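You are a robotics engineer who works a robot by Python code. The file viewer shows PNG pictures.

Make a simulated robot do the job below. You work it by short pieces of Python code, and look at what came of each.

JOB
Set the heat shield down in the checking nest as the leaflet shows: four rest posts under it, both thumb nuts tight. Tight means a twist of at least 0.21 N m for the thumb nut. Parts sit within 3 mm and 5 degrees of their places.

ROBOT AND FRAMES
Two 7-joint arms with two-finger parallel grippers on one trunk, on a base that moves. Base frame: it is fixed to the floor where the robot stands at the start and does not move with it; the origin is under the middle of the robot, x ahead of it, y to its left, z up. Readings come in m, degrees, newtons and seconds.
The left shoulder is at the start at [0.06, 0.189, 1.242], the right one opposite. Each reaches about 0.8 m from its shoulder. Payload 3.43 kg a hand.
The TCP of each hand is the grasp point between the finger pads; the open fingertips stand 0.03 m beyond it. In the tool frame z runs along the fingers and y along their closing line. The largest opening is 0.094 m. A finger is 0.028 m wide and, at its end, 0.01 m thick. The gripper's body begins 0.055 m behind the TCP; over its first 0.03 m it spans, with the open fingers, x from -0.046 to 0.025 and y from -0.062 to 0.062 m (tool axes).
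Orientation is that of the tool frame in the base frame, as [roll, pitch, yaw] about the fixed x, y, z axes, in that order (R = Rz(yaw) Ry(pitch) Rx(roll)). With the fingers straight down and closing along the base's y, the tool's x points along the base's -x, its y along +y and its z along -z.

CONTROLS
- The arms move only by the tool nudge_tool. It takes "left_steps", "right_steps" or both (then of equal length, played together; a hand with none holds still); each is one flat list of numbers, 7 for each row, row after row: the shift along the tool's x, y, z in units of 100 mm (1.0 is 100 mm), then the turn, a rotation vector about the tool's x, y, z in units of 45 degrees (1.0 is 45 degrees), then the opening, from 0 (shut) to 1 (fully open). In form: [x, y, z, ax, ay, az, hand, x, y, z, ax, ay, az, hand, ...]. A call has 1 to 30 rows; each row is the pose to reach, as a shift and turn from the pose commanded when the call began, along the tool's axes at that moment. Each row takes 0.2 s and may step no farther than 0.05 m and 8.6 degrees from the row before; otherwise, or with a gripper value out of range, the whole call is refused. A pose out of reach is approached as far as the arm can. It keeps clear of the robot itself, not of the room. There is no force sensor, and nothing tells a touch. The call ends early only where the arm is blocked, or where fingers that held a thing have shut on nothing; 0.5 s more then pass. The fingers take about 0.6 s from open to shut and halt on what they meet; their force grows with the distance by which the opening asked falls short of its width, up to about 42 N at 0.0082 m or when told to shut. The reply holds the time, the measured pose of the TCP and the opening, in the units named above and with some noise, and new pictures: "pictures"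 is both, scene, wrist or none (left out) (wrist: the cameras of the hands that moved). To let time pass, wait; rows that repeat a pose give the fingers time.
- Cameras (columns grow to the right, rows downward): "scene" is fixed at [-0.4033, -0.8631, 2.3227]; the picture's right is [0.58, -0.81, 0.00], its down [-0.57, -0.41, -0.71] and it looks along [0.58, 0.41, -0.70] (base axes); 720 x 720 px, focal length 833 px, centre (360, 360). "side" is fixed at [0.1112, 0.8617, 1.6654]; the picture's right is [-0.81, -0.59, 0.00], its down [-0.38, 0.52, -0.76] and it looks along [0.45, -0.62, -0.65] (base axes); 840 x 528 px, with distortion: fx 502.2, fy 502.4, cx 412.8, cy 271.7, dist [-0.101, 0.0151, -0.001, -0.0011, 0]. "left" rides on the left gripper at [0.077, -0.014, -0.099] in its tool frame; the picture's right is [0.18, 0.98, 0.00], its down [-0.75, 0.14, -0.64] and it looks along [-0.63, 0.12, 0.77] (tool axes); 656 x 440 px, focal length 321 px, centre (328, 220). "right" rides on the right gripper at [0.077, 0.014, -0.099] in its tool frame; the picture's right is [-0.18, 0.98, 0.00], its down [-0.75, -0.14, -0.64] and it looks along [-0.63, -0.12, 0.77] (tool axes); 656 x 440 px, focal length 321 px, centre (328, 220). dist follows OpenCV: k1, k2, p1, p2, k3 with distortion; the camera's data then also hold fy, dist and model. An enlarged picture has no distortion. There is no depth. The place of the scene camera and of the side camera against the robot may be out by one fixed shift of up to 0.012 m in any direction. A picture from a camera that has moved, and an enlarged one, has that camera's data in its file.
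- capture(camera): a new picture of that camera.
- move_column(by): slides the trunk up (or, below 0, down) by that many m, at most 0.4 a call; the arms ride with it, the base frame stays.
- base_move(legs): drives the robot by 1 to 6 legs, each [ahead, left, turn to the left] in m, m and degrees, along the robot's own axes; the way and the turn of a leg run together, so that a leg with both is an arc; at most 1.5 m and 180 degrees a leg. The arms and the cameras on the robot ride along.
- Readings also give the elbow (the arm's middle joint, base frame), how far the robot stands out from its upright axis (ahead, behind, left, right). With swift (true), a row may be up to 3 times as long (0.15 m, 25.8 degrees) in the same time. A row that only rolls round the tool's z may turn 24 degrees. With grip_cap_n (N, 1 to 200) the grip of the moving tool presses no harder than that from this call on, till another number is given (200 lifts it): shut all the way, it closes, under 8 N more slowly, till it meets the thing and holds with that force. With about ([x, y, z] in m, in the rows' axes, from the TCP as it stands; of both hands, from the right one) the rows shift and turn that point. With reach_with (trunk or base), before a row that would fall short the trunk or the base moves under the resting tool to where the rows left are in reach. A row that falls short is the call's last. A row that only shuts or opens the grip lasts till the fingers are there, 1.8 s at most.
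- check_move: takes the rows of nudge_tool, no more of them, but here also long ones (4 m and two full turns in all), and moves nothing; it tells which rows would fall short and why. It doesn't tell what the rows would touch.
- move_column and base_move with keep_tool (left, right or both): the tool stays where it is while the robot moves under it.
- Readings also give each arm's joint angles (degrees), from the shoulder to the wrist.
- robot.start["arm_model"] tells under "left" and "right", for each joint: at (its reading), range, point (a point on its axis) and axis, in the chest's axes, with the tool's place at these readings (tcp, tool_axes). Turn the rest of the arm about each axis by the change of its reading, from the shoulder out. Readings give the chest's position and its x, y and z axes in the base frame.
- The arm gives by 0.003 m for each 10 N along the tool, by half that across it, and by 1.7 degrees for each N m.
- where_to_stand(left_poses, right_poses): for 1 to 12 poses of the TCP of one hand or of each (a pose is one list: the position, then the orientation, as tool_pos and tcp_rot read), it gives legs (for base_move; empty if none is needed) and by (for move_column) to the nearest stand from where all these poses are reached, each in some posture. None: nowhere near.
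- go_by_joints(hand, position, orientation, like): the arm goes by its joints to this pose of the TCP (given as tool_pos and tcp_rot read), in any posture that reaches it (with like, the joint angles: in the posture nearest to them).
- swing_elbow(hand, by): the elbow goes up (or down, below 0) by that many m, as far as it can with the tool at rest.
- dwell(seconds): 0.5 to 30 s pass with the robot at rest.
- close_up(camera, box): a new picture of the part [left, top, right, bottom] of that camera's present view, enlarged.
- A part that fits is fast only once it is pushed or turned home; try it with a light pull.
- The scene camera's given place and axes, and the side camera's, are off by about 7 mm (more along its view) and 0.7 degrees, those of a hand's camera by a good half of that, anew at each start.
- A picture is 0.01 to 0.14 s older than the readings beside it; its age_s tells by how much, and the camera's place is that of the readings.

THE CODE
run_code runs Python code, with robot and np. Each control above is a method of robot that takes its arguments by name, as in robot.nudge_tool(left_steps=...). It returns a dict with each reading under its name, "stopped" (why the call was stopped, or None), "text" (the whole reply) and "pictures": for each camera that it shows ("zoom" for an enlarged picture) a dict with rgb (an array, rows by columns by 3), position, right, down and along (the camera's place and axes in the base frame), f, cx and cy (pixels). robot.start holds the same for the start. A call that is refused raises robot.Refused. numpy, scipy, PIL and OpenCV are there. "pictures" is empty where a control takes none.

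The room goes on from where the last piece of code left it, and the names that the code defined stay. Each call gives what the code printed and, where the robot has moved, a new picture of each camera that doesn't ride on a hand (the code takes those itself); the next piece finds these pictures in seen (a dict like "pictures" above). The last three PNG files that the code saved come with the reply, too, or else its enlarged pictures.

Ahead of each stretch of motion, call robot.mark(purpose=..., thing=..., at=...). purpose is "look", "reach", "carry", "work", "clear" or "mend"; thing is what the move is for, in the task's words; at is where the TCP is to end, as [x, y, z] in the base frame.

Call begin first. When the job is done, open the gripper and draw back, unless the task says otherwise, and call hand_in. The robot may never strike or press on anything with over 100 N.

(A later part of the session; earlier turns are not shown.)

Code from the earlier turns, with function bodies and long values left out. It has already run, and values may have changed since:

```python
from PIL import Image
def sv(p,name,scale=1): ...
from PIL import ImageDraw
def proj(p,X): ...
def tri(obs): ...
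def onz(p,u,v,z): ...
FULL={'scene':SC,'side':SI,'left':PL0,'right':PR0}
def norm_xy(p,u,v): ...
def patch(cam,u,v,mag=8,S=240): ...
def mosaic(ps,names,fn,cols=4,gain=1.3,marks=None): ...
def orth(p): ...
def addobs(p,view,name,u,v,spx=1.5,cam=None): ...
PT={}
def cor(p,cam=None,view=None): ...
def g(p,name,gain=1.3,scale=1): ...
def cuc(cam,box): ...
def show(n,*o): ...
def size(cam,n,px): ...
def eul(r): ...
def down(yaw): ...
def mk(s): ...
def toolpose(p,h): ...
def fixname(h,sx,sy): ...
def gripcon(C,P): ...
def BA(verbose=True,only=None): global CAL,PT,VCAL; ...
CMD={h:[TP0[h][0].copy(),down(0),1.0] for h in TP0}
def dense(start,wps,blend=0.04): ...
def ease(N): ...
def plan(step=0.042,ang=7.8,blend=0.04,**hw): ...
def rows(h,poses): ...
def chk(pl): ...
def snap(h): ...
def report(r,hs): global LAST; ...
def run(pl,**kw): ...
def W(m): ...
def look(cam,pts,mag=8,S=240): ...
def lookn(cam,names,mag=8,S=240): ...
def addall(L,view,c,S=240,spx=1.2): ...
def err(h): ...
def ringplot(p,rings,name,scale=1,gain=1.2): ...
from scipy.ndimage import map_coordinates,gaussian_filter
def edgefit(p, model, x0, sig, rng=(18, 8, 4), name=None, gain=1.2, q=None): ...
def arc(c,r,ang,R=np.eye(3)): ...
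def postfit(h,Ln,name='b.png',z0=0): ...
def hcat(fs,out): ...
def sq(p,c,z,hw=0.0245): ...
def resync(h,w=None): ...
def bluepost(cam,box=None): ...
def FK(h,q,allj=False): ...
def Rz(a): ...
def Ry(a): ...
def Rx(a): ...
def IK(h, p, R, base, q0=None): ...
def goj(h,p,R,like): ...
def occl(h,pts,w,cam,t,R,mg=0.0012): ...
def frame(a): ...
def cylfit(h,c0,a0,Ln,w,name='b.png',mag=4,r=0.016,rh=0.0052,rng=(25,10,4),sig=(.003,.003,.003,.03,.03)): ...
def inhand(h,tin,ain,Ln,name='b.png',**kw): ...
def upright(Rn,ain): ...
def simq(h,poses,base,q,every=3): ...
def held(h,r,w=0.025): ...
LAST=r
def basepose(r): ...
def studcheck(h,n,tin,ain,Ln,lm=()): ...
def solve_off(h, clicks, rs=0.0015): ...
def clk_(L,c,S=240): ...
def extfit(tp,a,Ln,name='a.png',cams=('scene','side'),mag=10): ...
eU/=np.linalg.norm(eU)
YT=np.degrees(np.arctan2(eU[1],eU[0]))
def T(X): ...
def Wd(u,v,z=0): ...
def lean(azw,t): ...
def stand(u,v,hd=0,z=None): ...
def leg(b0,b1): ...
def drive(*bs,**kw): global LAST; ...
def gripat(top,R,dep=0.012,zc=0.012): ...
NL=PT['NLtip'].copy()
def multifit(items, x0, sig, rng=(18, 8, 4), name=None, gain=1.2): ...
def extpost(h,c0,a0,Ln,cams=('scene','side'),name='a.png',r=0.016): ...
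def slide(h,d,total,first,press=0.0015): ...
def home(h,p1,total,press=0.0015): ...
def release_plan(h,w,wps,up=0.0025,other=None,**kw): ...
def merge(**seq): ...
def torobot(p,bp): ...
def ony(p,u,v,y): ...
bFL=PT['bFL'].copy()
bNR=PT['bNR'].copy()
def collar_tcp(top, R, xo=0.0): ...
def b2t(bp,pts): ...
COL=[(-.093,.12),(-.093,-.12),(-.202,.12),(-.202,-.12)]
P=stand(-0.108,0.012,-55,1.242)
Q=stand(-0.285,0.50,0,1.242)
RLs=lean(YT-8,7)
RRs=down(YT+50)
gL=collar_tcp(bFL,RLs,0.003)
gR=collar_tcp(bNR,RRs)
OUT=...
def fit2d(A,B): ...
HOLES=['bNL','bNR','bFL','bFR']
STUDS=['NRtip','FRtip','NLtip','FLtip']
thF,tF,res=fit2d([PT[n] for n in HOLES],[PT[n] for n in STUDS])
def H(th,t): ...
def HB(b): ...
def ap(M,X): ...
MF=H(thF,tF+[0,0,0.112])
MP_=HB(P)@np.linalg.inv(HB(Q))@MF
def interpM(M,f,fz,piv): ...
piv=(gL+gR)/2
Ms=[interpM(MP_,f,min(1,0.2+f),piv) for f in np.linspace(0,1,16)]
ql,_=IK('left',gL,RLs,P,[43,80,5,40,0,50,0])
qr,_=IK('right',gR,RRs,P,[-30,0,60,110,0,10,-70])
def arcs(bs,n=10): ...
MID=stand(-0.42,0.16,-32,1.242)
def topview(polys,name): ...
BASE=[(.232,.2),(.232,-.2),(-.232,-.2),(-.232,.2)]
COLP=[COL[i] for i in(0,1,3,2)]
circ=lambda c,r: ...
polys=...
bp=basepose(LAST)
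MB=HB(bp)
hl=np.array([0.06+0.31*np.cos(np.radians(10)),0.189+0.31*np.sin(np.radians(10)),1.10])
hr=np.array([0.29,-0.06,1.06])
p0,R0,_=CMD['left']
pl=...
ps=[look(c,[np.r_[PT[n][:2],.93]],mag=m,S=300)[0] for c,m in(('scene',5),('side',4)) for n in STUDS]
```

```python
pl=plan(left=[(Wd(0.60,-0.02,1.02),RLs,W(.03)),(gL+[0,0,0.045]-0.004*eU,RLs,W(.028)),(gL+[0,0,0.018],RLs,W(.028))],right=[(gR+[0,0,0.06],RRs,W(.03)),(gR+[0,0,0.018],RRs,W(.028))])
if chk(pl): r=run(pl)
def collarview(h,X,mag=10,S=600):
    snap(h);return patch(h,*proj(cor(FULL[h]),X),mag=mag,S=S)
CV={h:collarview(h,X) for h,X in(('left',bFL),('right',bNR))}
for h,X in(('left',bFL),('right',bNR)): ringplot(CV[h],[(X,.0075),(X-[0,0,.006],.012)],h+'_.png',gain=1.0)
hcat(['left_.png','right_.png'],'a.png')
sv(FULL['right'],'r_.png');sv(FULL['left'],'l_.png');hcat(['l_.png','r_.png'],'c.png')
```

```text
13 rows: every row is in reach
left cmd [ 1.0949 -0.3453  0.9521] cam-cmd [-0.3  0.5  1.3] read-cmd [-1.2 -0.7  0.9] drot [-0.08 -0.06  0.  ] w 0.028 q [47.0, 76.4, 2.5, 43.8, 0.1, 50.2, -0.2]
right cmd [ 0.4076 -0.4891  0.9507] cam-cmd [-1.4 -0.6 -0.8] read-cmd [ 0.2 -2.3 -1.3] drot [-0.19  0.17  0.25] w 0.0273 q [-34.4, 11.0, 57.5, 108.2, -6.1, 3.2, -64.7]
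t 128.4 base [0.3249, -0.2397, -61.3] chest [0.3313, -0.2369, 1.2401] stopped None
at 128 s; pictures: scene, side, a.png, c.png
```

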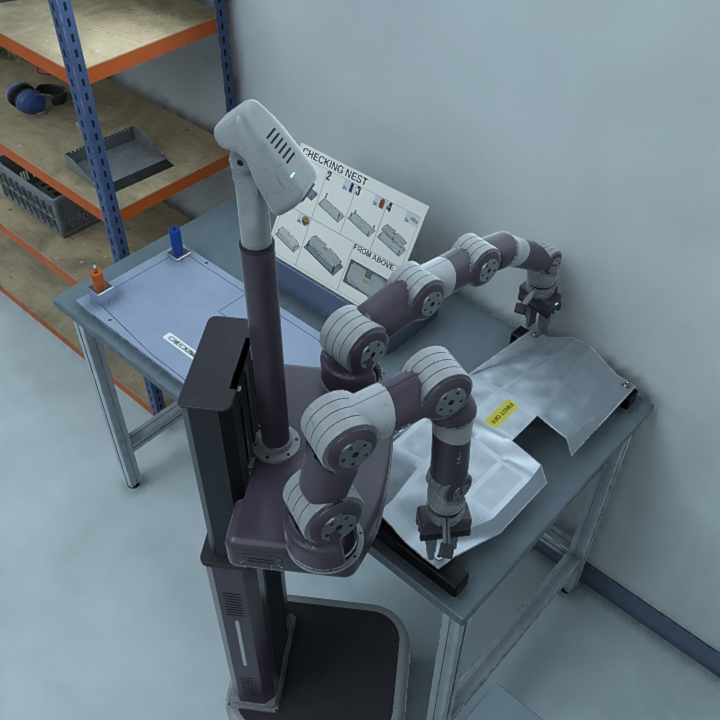

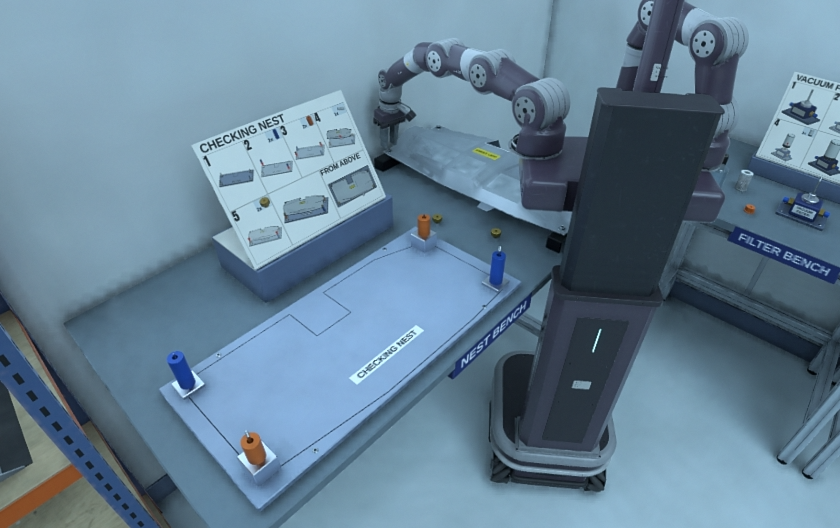

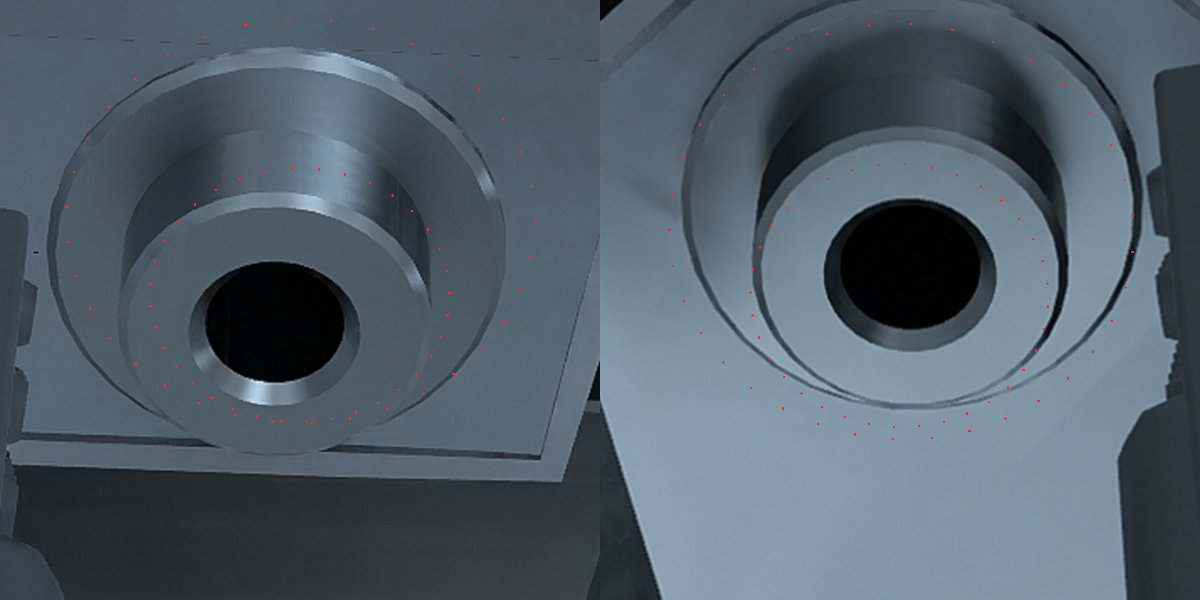

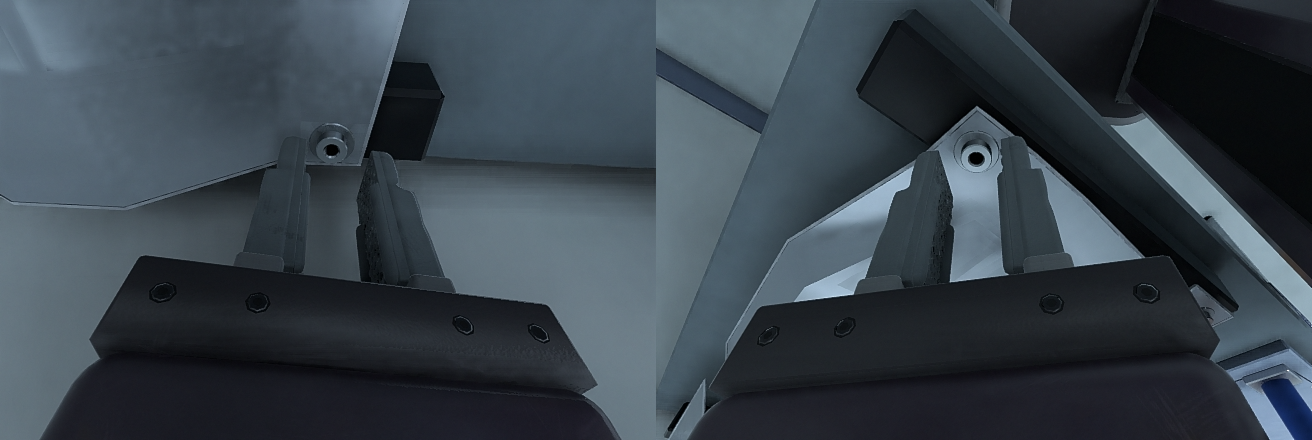

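```python
CD=[0.0075,0.0043,0.0116,0.006]
def collarfit(h,X,p=None,uv=None,free=False,name=None,rng=(6,4,3),w=None):
    p=p or collarview(h,X);q=cor(p);t,R=toolpose(FULL[h],h)
    if uv: X=onz(q,*uv,X[2])
    cl=q['position']-X;b0=np.degrees(np.arctan2(cl[1],cl[0]))
    def full(x):
        c=X+x[:3];parts=[arc(c,x[3],np.arange(0,360,8)),arc(c,x[4],b0+np.arange(50,311,10)),arc(c-[0,0,x[6]],x[5],b0+np.arange(-110,111,6))]
        return np.vstack([a for a,b in parts]),np.vstack([b for a,b in parts])
    x0=np.r_[0,0,0,CD];ok=~occl(h,full(x0)[0],w or LAST[h+'_width'],q['position'],t,R,mg=0.0008)
    x,res=multifit([(p,lambda x:tuple(z[ok] for z in full(x)))],x0,np.r_[.01,.01,.01,1e-6,[.003 if free else 1e-6]*3],rng=rng,name=name or h+'_.png',gain=1.1)
    c=X+x[:3];print(h,c,'in tool',np.round(R.T@(c-t)*1000,2),'dims',np.round(x[3:]*1000,2),'res',round(res,2));return c,x[3:]
cL,d1=collarfit('left',bFL-[0,0,.001],CV['left'],(275,333),True);cR,d2=collarfit('right',bNR,CV['right'],(310,275),True)
hcat(['left_.png','right_.png'],'a.png');print((cL-bFL)*1000,(cR-bNR)*1000)
ps=[];mk_=[]
for cam,h in(('side','left'),('scene','left'),('scene','right')):
    t,R=toolpose(FULL[h],h);off={'left':bFL-cL,'right':bNR-cR}[h];p=look(cam,[t+R@[0,0,.032]],mag=16,S=400)[0];ps.append(p)
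    mk_.append([tuple(proj(cor(p),t+off+R@[sx*.0137,sy*(LAST[h+'_width']/2+.0005),.0301])) for sx in(1,-1) for sy in(1,-1)])
mosaic(ps,list('abc'),'b.png',3,1.5,mk_)
```

```text
left [ 1.0978 -0.3469  0.9084] in tool [ 1.93 -1.2  45.17] dims [ 7.5   4.34 11.67  5.77] res 0.34
right [ 0.4068 -0.489   0.9074] in tool [-1.04  0.07 42.53] dims [ 7.5   4.35 11.51  6.14] res 0.14
[ 2.2091 -1.4142 -0.2184] [-0.833   0.0695 -1.2092]
at 128 s; pictures: a.png, b.png
```

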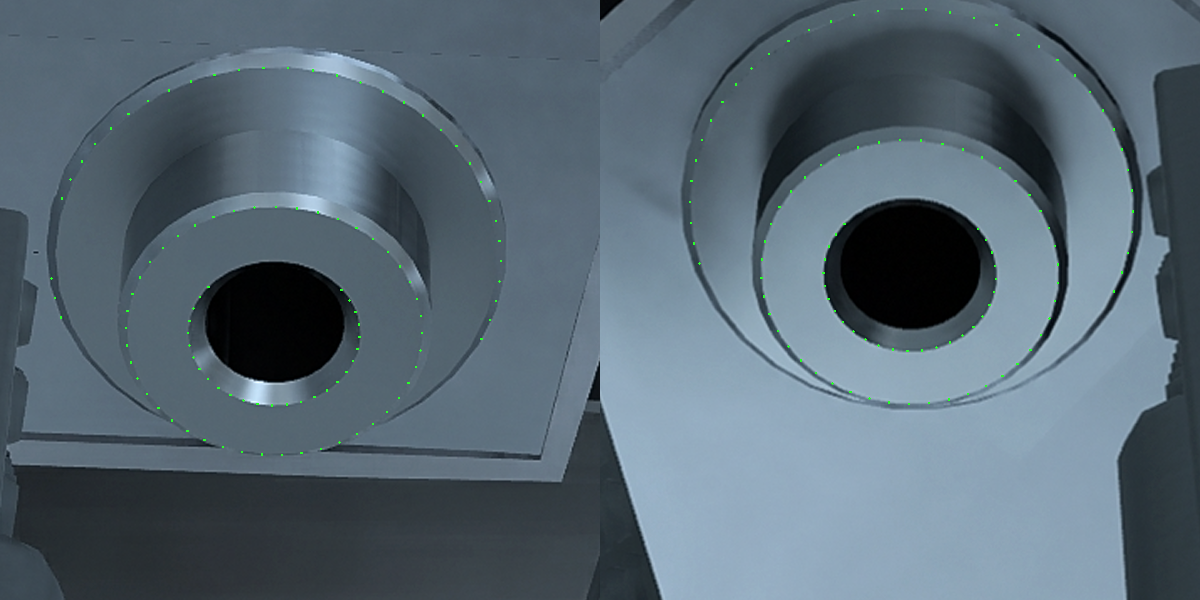

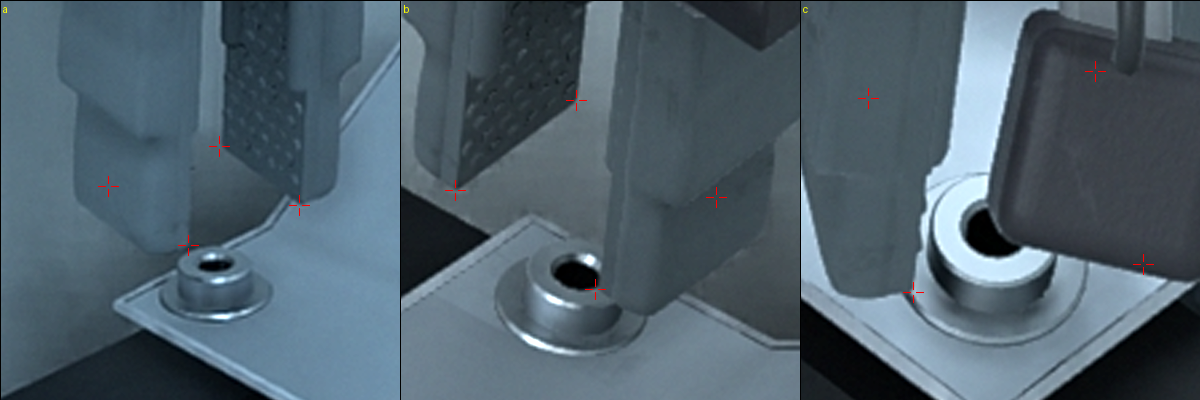

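```python
CD=[0.0075,0.00435,0.0115,0.0061]
tLc=collar_tcp(cL,RLs,0.003)-err('left')-[0,0,0.0005];tRc=collar_tcp(cR,RRs)-err('right')-[0,0,0.0005]
def dn(h,tg,R):
    p0=CMD[h][0];d=tg-p0;return [[p0+d*[fx,fx,fz],R,W(.0225)] for fx,fz in((.6,.15),(1,.4),(1,.65),(1,.87),(1,1))]
r=run({'left':dn('left',tLc,RLs),'right':dn('right',tRc,RRs)})
def collar2(h,X,**kw):
    # centre on the dark bore first, then fit the rings
    p=collarview(h,X);im=p['rgb'].astype(float).mean(2);from scipy.ndimage import label
    m=gaussian_filter(im,2)<14;lab,n=label(m);best=None
    for i in range(1,n+1):
        v,u=np.nonzero(lab==i)
        if len(u)>5000 and np.hypot(u.mean()-300,v.mean()-300)<130: best=(u.mean()+.5,v.mean()+.5+10)
    return collarfit(h,X,p,best,rng=(7,4,3),**kw)[0]
cL2=collar2('left',cL);cR2=collar2('right',cR);hcat(['left_.png','right_.png'],'a.png')
print('want left',RLs.T@(cL-collar_tcp(cL,RLs,0.003))*1000)
```

```text
left cmd [ 1.0974 -0.3472  0.9321] cam-cmd [-0.2 -1.2  1.3] read-cmd [-0.4 -0.2  1.5] drot [-0.1   0.14  0.01] w 0.0228 q [46.8, 81.7, -1.7, 42.4, 0.1, 50.5, 0.0]
right cmd [ 0.4082 -0.4884  0.9318] cam-cmd [-1.4 -1.7 -0.5] read-cmd [-1.  -2.  -0.6] drot [ 0.12 -0.04  0.11] w 0.0232 q [-34.1, 14.2, 58.6, 106.1, 0.7, 1.0, -71.7]
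t 129.7 base [0.3249, -0.2397, -61.3] chest [0.3296, -0.2368, 1.2377] stopped None
left [ 1.0985 -0.3481  0.9076] in tool [ 1.96  0.73 25.76] dims [ 7.5   4.35 11.5   6.1 ] res 0.25
right [ 0.4075 -0.4895  0.9076] in tool [-0.86 -0.07 23.76] dims [ 7.5   4.35 11.5   6.1 ] res 0.2
want left [ 2.4277  0.     25.439 ]
at 130 s; pictures: scene, side, a.png
```

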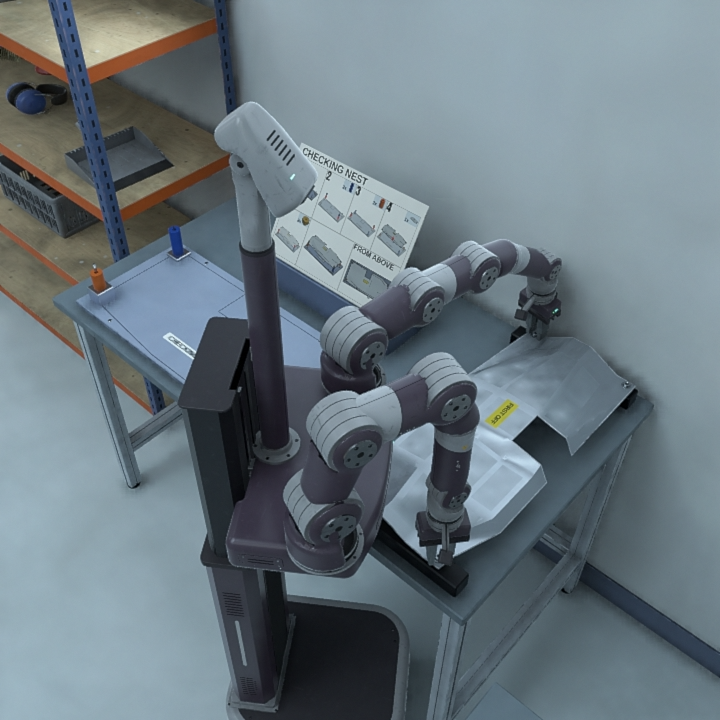

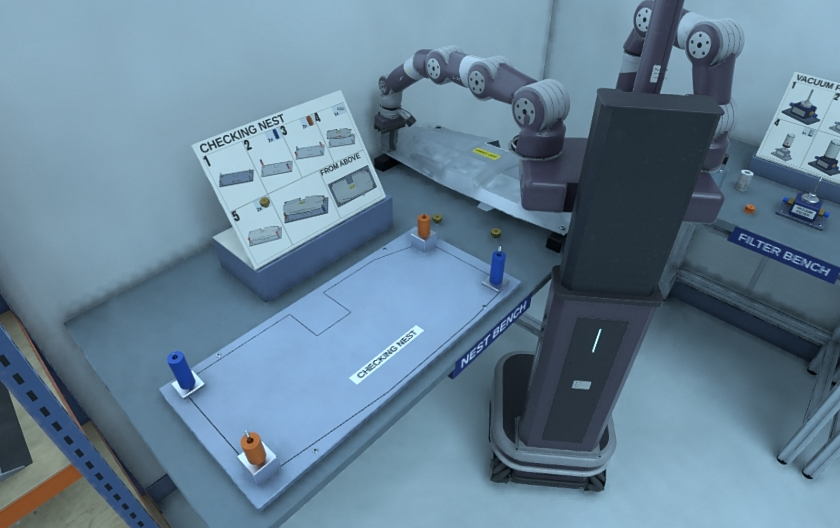

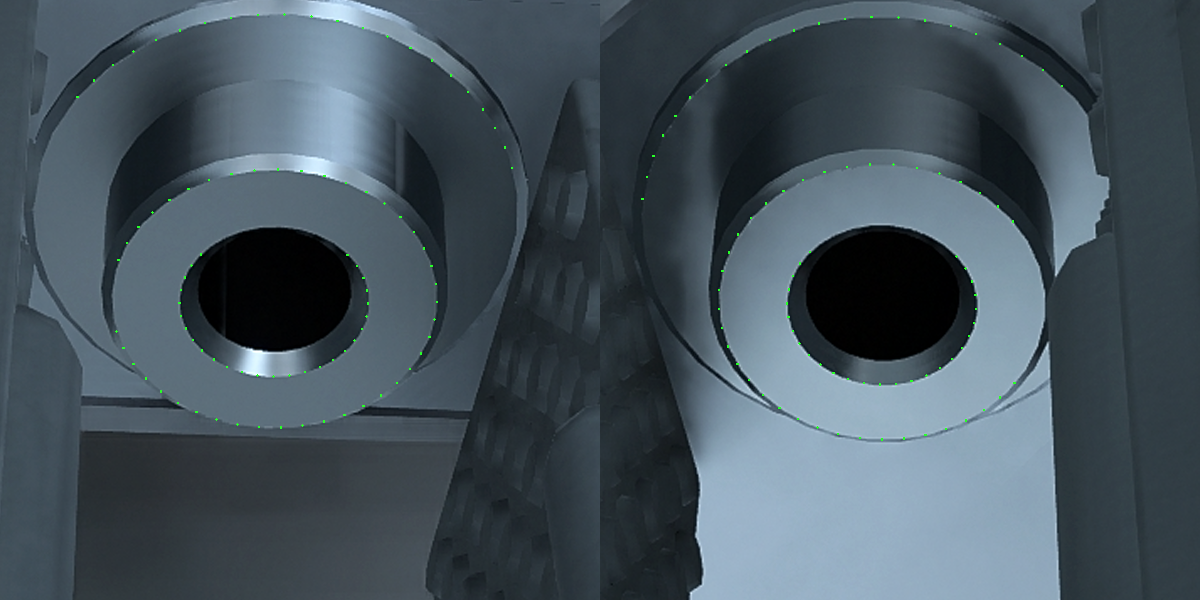

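```python
tLc=tLc+RLs@[0,0.0006,0]-[0,0,0.0009]
r=run({'left':[[tLc,RLs,W(.0225)],[tLc,RLs,0]],'right':[[tRc,RRs,W(.0225)],[tRc,RRs,0]]},grip_cap_n=200)
cL2=collar2('left',cL2);cR2=collar2('right',cR2);hcat(['left_.png','right_.png'],'a.png')
G0={h:dict(FULL[h]) for h in CMD};E0={h:err(h) for h in CMD}
sv(FULL['right'],'r_.png');sv(FULL['left'],'l_.png');hcat(['l_.png','r_.png'],'c.png')
```

```text
left cmd [ 1.0976 -0.3466  0.9312] cam-cmd [-2.5 -0.6  1.6] read-cmd [-1.3 -0.6  2.2] drot [-0.15  0.19 -0.14] w 0.0154 q [46.9, 81.9, -1.8, 42.2, 0.2, 50.8, -0.3]
right cmd [ 0.4082 -0.4884  0.9318] cam-cmd [-1.1 -1.9 -0.3] read-cmd [-0.7 -2.3 -0.5] drot [0.15 0.01 0.12] w 0.0153 q [-34.0, 14.3, 58.5, 106.1, 0.6, 1.1, -71.7]
t 130.4 base [0.3249, -0.2397, -61.3] chest [0.3295, -0.2368, 1.2377] stopped None
left [ 1.0962 -0.3477  0.9071] in tool [ 1.93 -0.08 25.74] dims [ 7.5   4.35 11.5   6.1 ] res 0.25
right [ 0.4077 -0.4897  0.9075] in tool [-0.92  0.02 23.97] dims [ 7.5   4.35 11.5   6.1 ] res 0.15
at 130 s; pictures: scene, side, a.png, c.png
```

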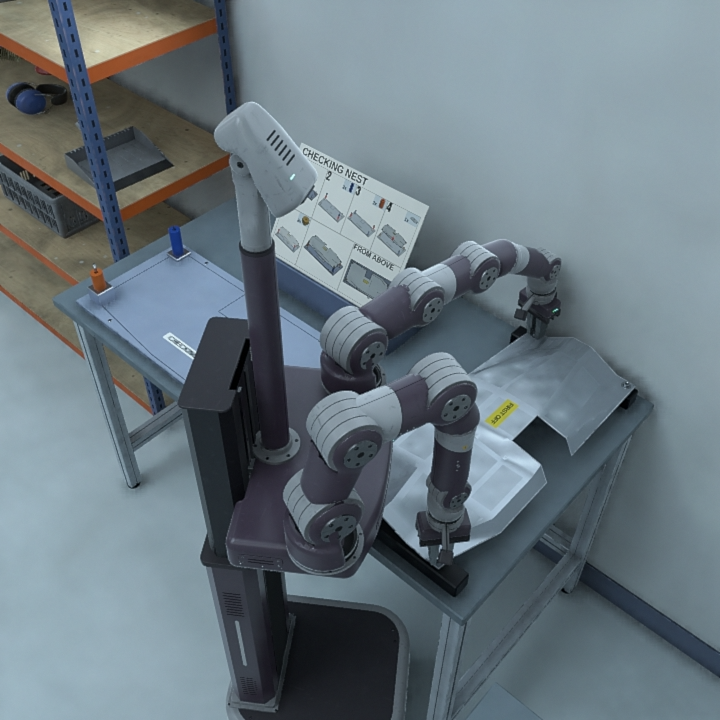

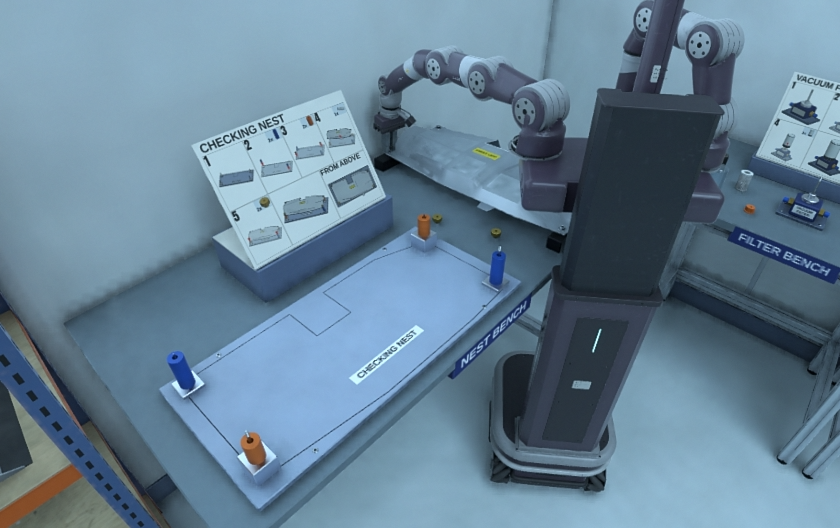

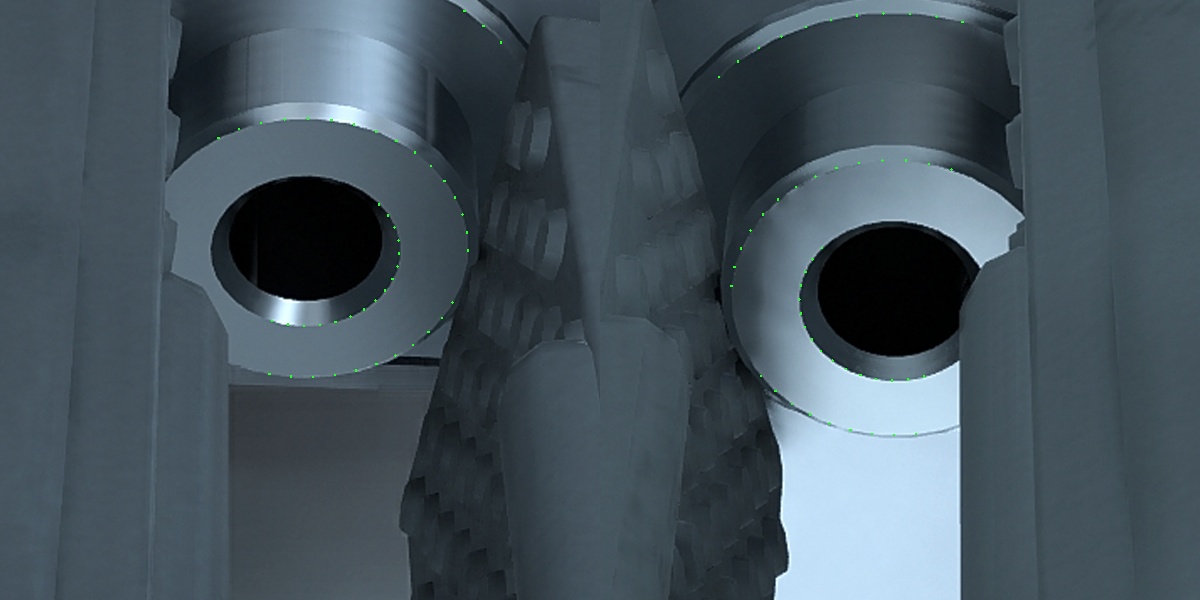

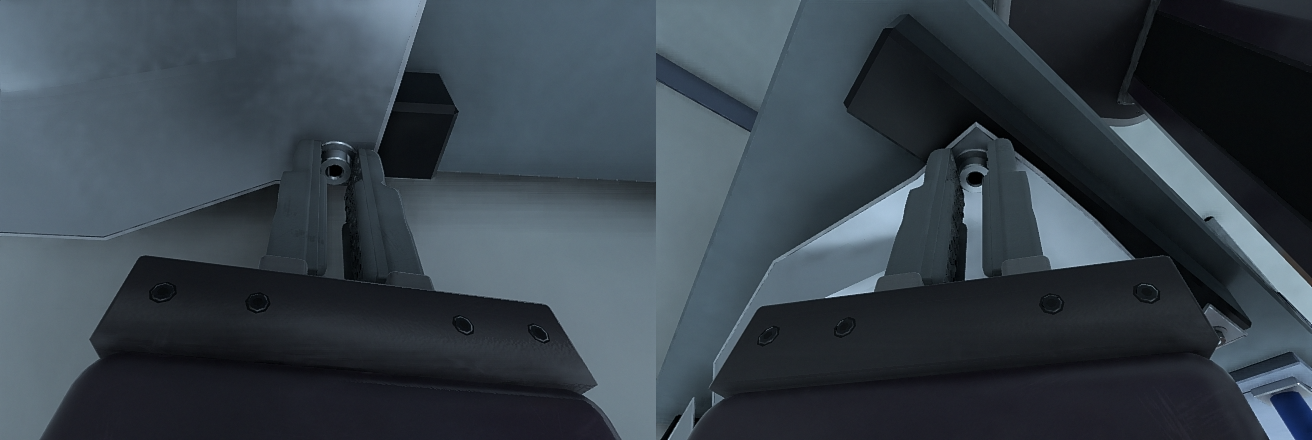

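```python
CIN={h:toolpose(FULL[h],h)[1].T@(c_-toolpose(FULL[h],h)[0]) for h,c_ in(('left',cL2),('right',cR2))}
def gripcheck(show=True):
    out={}
    for h in('left','right'):
        t,R=toolpose(snap(h),h);c_=collar2(h,t+R@CIN[h]);out[h]=R.T@(c_-t)-CIN[h]
    hcat(['left_.png','right_.png'],'a.png');fs=[]
    for h in('left','right'):
        a_,b_=[p['rgb'].astype(float).mean(2) for p in(G0[h],FULL[h])];sv(np.clip(np.dstack([a_,b_,b_])*1.4,0,255).astype(np.uint8),h+'_.png');fs.append(h+'_.png')
    hcat(fs,'c.png');print('slip mm',{h:np.round(v*1000,2) for h,v in out.items()});return max(np.linalg.norm(v) for v in out.values())
robot.mark(purpose='carry',thing='heat shield',at=[float(NL[0]),float(NL[1]),0.999])
r=run({h:[[CMD[h][0]+[0,0,z],CMD[h][1],0] for z in(.001,.003,.006,.009,.012)] for h in CMD})
gripcheck()
ps=[look('scene',[PT['bFR']],mag=10,S=400)[0],look('side',[PT['bNL']],mag=10,S=400)[0],look('side',[PT['bFL']],mag=10,S=400)[0]];mosaic(ps,list('abc'),'b.png',3)
```

```text
left cmd [ 1.0976 -0.3466  0.9432] cam-cmd [-1.3 -0.   0.2] read-cmd [-1.8 -0.3 -1. ] drot [-0.03  0.25 -0.19] w 0.0155 q [46.9, 80.0, -1.6, 43.6, 0.2, 51.0, -0.4]
right cmd [ 0.4082 -0.4884  0.9438] cam-cmd [-0.2 -0.8  1.1] read-cmd [-0.4 -1.3 -1.7] drot [-0.06 -0.06  0.15] w 0.0153 q [-34.2, 12.1, 57.4, 107.9, 0.2, 2.4, -71.1]
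t 131.7 base [0.3249, -0.2397, -61.3] chest [0.3312, -0.2364, 1.2387] stopped None
left [ 1.0973 -0.347   0.9177] in tool [ 1.97 -0.08 25.7 ] dims [ 7.5   4.35 11.5   6.1 ] res 0.27
right [ 0.4088 -0.4885  0.9208] in tool [-1.02 -0.03 24.16] dims [ 7.5   4.35 11.5   6.1 ] res 0.23
slip mm {'left': array([ 0.04, -0.  , -0.03]), 'right': array([-0.1 , -0.05,  0.19])}
at 132 s; pictures: scene, side, a.png, c.png, b.png
```

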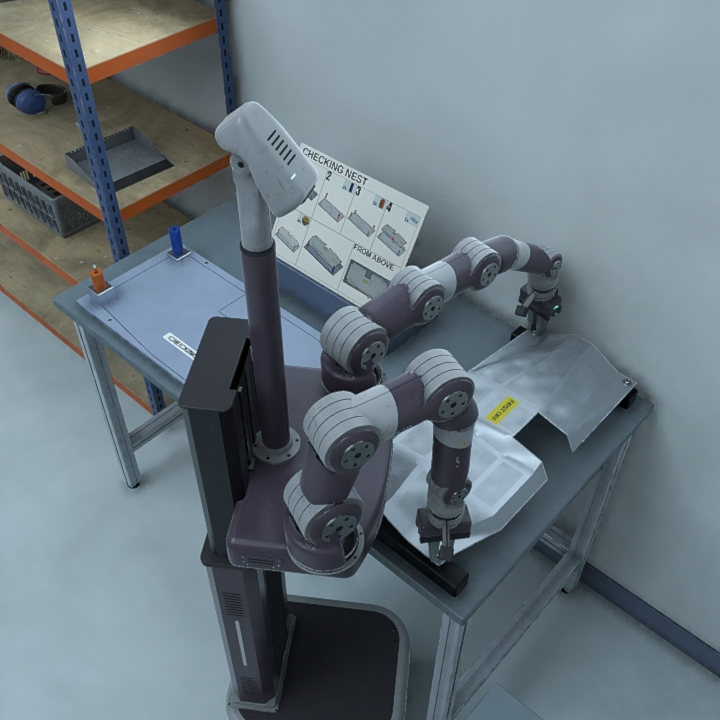

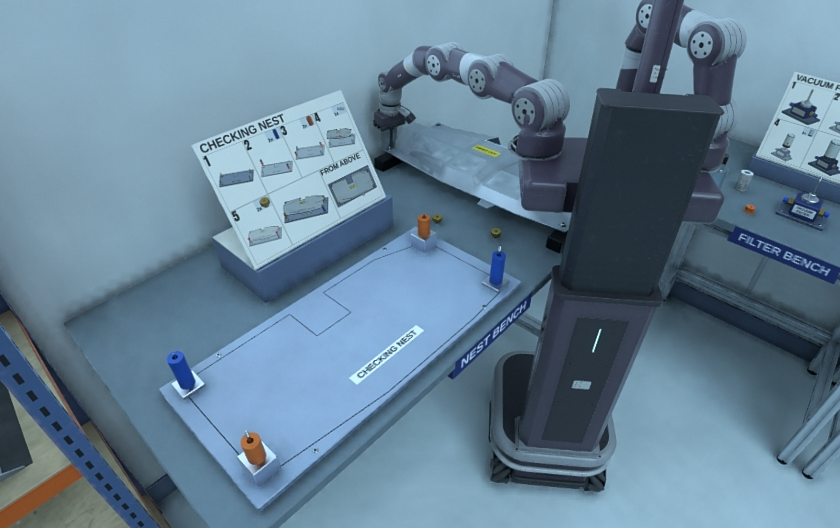

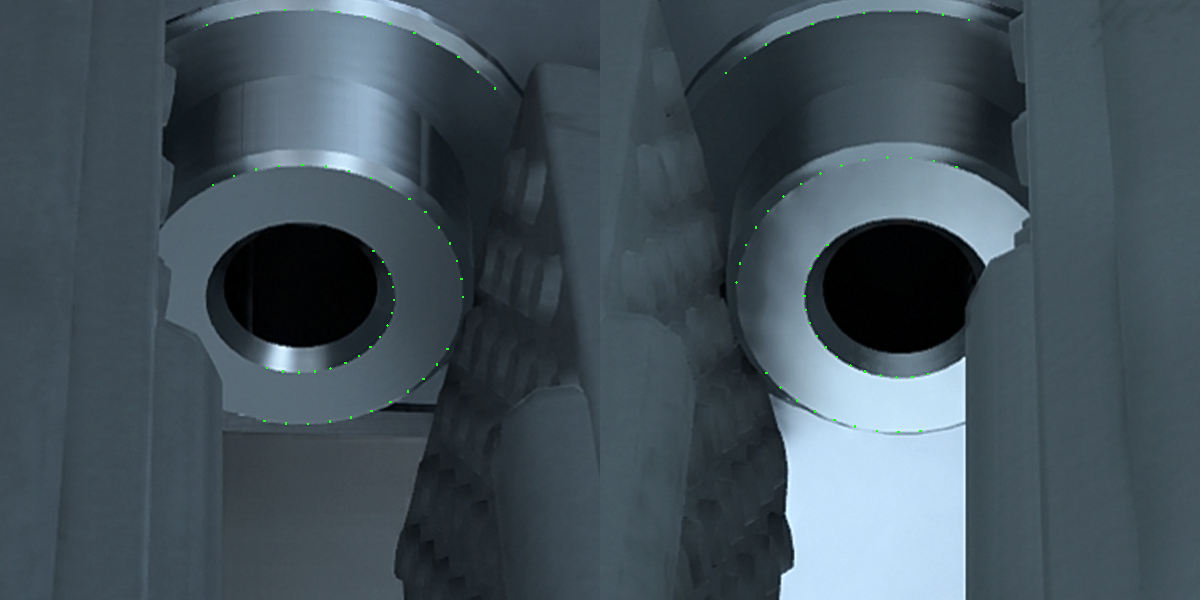

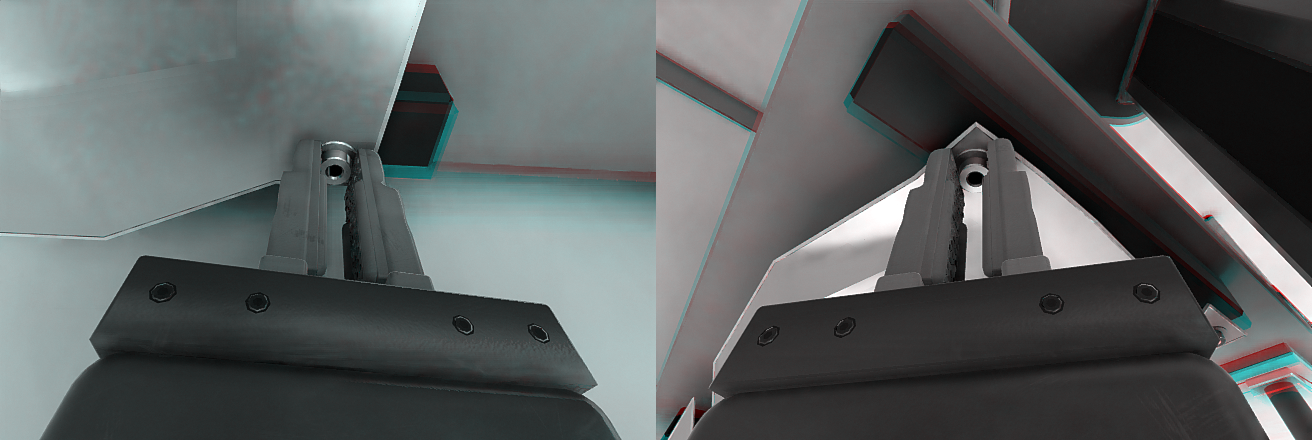

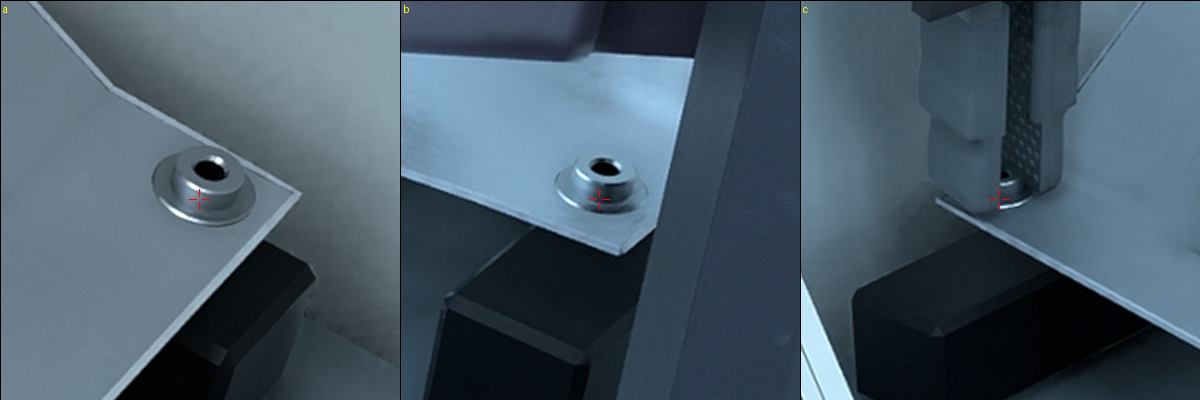

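```python
Pn=basepose(LAST);S0={h:[CMD[h][0].copy(),CMD[h][1].copy()] for h in CMD}
MF=H(thF,tF+[0,0,0.115-0.012]);MP_=HB(Pn)@np.linalg.inv(HB(Q))@MF;piv=(S0['left'][0]+S0['right'][0])/2
def both(Ms,S=None):
    S=S or S0;return {h:[[ap(M,S[h][0]),M[:3,:3]@S[h][1],0] for M in Ms] for h in('left','right')}
def prof(a,b,N): s=np.cumsum(ease(N));return a+(b-a)*s/s[-1]
Mf=lambda f:interpM(MP_,f,1-(1-f)**1.3,piv)
assert chk(both([Mf(f) for f in np.linspace(0.04,1,25)]))
r=run(both([Mf(f) for f in prof(0,.2,8)]))
assert gripcheck()<0.0007
r=run(both([Mf(f) for f in prof(.2,1,20)]))
gripcheck()
```

```text
25 rows: every row is in reach
left cmd [ 1.0617 -0.3344  0.9691] cam-cmd [-1.   0.9  1.6] read-cmd [-0.5  0.3  0.9] drot [-0.05  0.1  -0.08] w 0.0155 q [46.9, 64.9, 2.9, 63.9, -1.2, 41.4, 7.7]
right cmd [ 0.3948 -0.5595  0.9697] cam-cmd [ 0.5 -1.8  1.2] read-cmd [-1.4 -1.5 -0.8] drot [0.23 0.12 0.3 ] w 0.0153 q [-19.3, 8.7, 54.7, 104.5, 0.4, 12.2, -93.4]
t 133.8 base [0.3249, -0.2397, -61.3] chest [0.3308, -0.2364, 1.2347] stopped None
left [ 1.0618 -0.3338  0.9448] in tool [ 1.9  -0.06 25.87] dims [ 7.5   4.35 11.5   6.1 ] res 0.31
right [ 0.3959 -0.5604  0.9468] in tool [-1.04 -0.   24.18] dims [ 7.5   4.35 11.5   6.1 ] res 0.16
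slip mm {'left': array([-0.03,  0.02,  0.14]), 'right': array([-0.12, -0.02,  0.21])}
left cmd [ 0.8707 -0.3081  1.0462] cam-cmd [-1.   0.2  1.6] read-cmd [ 0.1  0.1 -0.2] drot [ 0.17  0.18 -0.04] w 0.0155 q [41.4, 22.6, 18.5, 112.3, -12.4, 21.8, 51.9]
right cmd [ 0.3886 -0.8209  1.0468] cam-cmd [ 0.2 -1.4  0.7] read-cmd [-1.1 -1.  -2. ] drot [-0.08 -0.07 -0.  ] w 0.0153 q [4.7, 36.4, 28.1, 65.5, 0.0, 49.7, -144.8]
t 138.8 base [0.3249, -0.2397, -61.3] chest [0.3294, -0.2376, 1.2341] stopped None
left [ 0.8709 -0.3074  1.0215] in tool [ 1.85 -0.01 26.32] dims [ 7.5   4.35 11.5   6.1 ] res 0.26
right [ 0.389  -0.8214  1.0234] in tool [-1.03  0.04 24.11] dims [ 7.5   4.35 11.5   6.1 ] res 0.26
slip mm {'left': array([-0.08,  0.07,  0.58]), 'right': array([-0.11,  0.02,  0.15])}
at 139 s; pictures: scene, side, a.png, c.png
```

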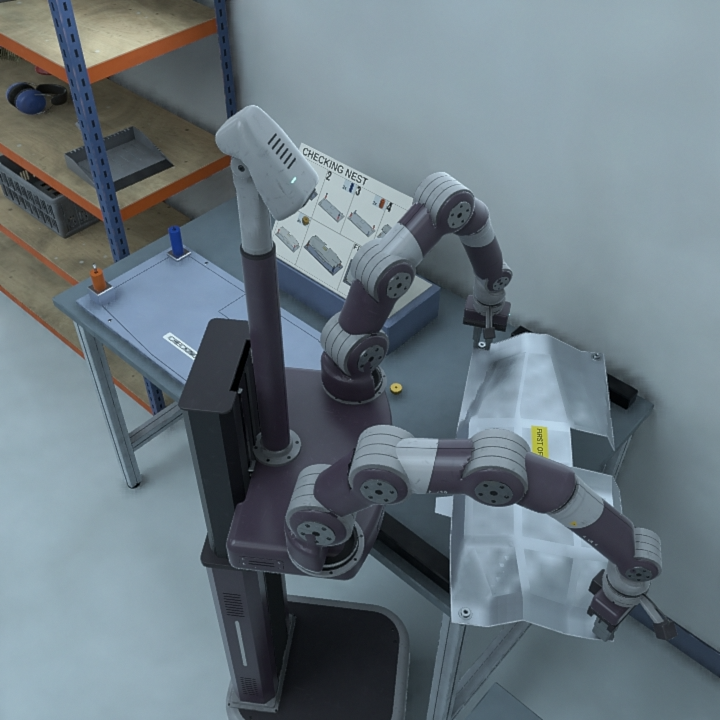

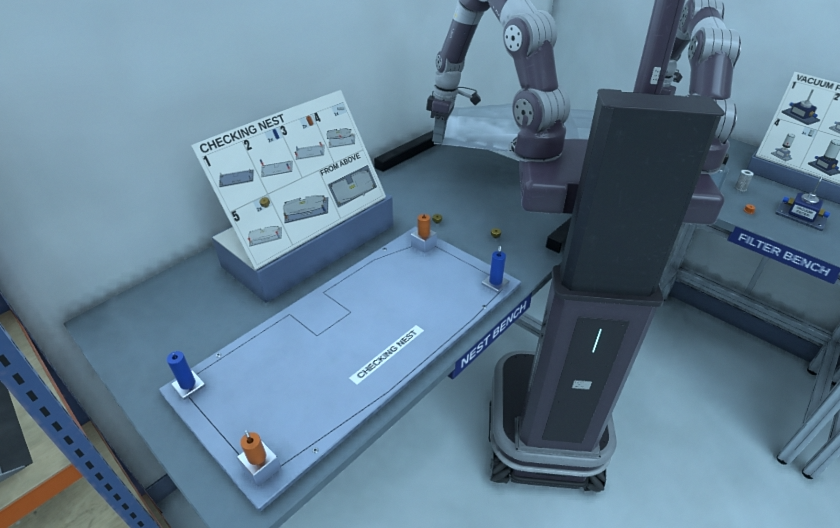

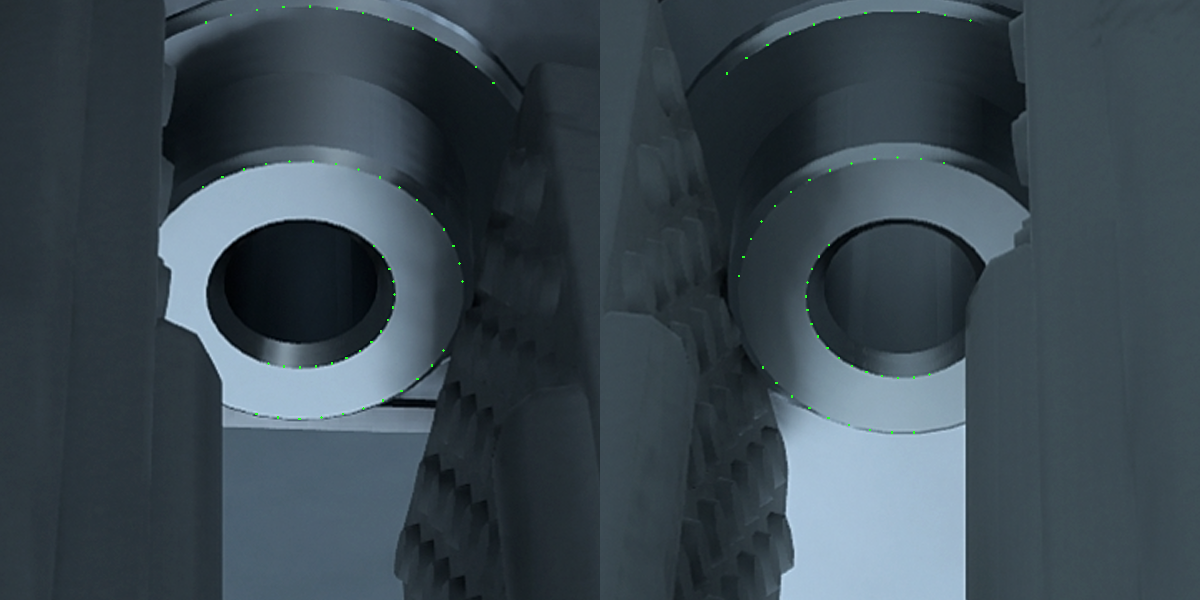

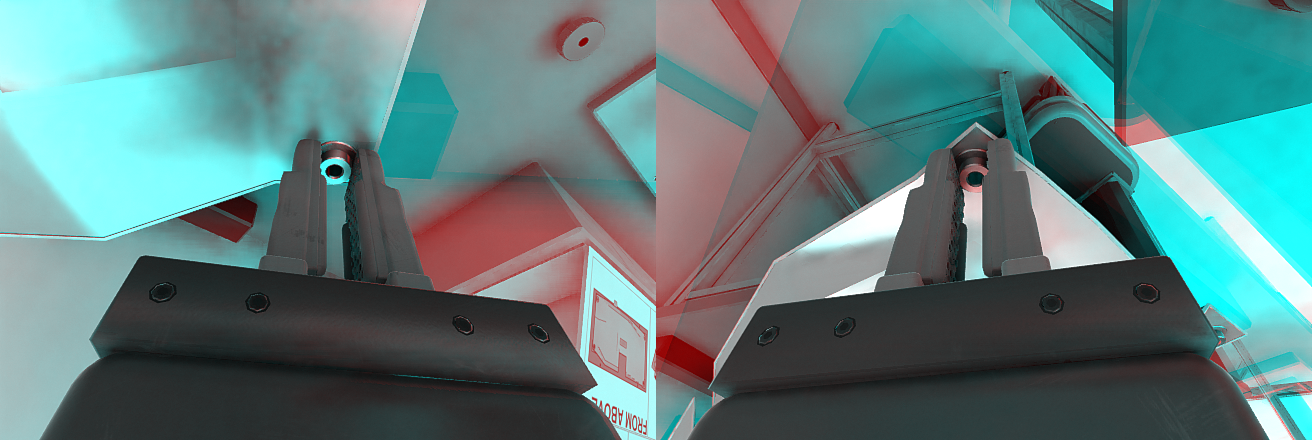

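```python
keep={h:[CMD[h][0].copy(),CMD[h][1].copy(),0] for h in CMD};bp0=basepose(LAST)
r=drive(MID,Q)
Mb=HB(basepose(r))@np.linalg.inv(HB(bp0))
for h in CMD:
    n_=[ap(Mb,keep[h][0]),Mb[:3,:3]@keep[h][1],0];print(h,(CMD[h][0]-n_[0])*1000);CMD[h]=n_
gripcheck()
def shieldM():
    cs=[]
    for h in('left','right'): t,R=toolpose(FULL[h],h);cs.append(t+R@CIN[h])
    th,t,res=fit2d([bFL,bNR],cs);return H(th,t+[0,0,np.mean(cs,0)[2]-bFL[2]])
M=shieldM();print([np.round((ap(M,PT[a_])-PT[b_])*1000,1) for a_,b_ in zip(HOLES,STUDS)])
def holeviews(M):
    V={}
    for cam in('scene','side'):
        for n in HOLES:
            X=ap(M,PT[n]);q=cor(snap(cam));V[(cam,n)]=look(cam,[X],mag=min(14,7000*((X-q['position'])@q['along'])/q['f']),S=300)[0]
    mosaic(list(V.values()),[str(k_) for k_ in V],'b.png',4,1.1);return V
V=holeviews(M)
sv(FULL['right'],'r_.png');sv(FULL['left'],'l_.png');hcat(['l_.png','r_.png'],'c.png')
```

```text
legs [[-0.334 -0.106 22.881]
 [ 0.037  0.369 32.   ]] now u,v [-0.2867  0.5036  1.234 ] hd 0.4 stopped None w 0.0155 0.0153 t 143.5
left [-0.5884 -0.1129 -1.036 ]
right [ 0.2863 -0.0555  0.0617]
left [0.5733 0.6819 1.0189] in tool [ 1.93 -0.02 26.18] dims [ 7.5   4.35 11.5   6.1 ] res 0.23
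right [ 0.7201 -0.0066  1.0222] in tool [-1.32 -0.06 24.64] dims [ 7.5   4.35 11.5   6.1 ] res 0.28
slip mm {'left': array([0.  , 0.06, 0.45]), 'right': array([-0.4 , -0.08,  0.68])}
[array([-0.8, 10.6, 39.1]), array([ 0.1, 11.7, 57.1]), array([-3.4, 10.9, 39.2]), array([-2.5, 11.9, 57. ])]
at 144 s; pictures: scene, side, a.png, b.png, c.png
```

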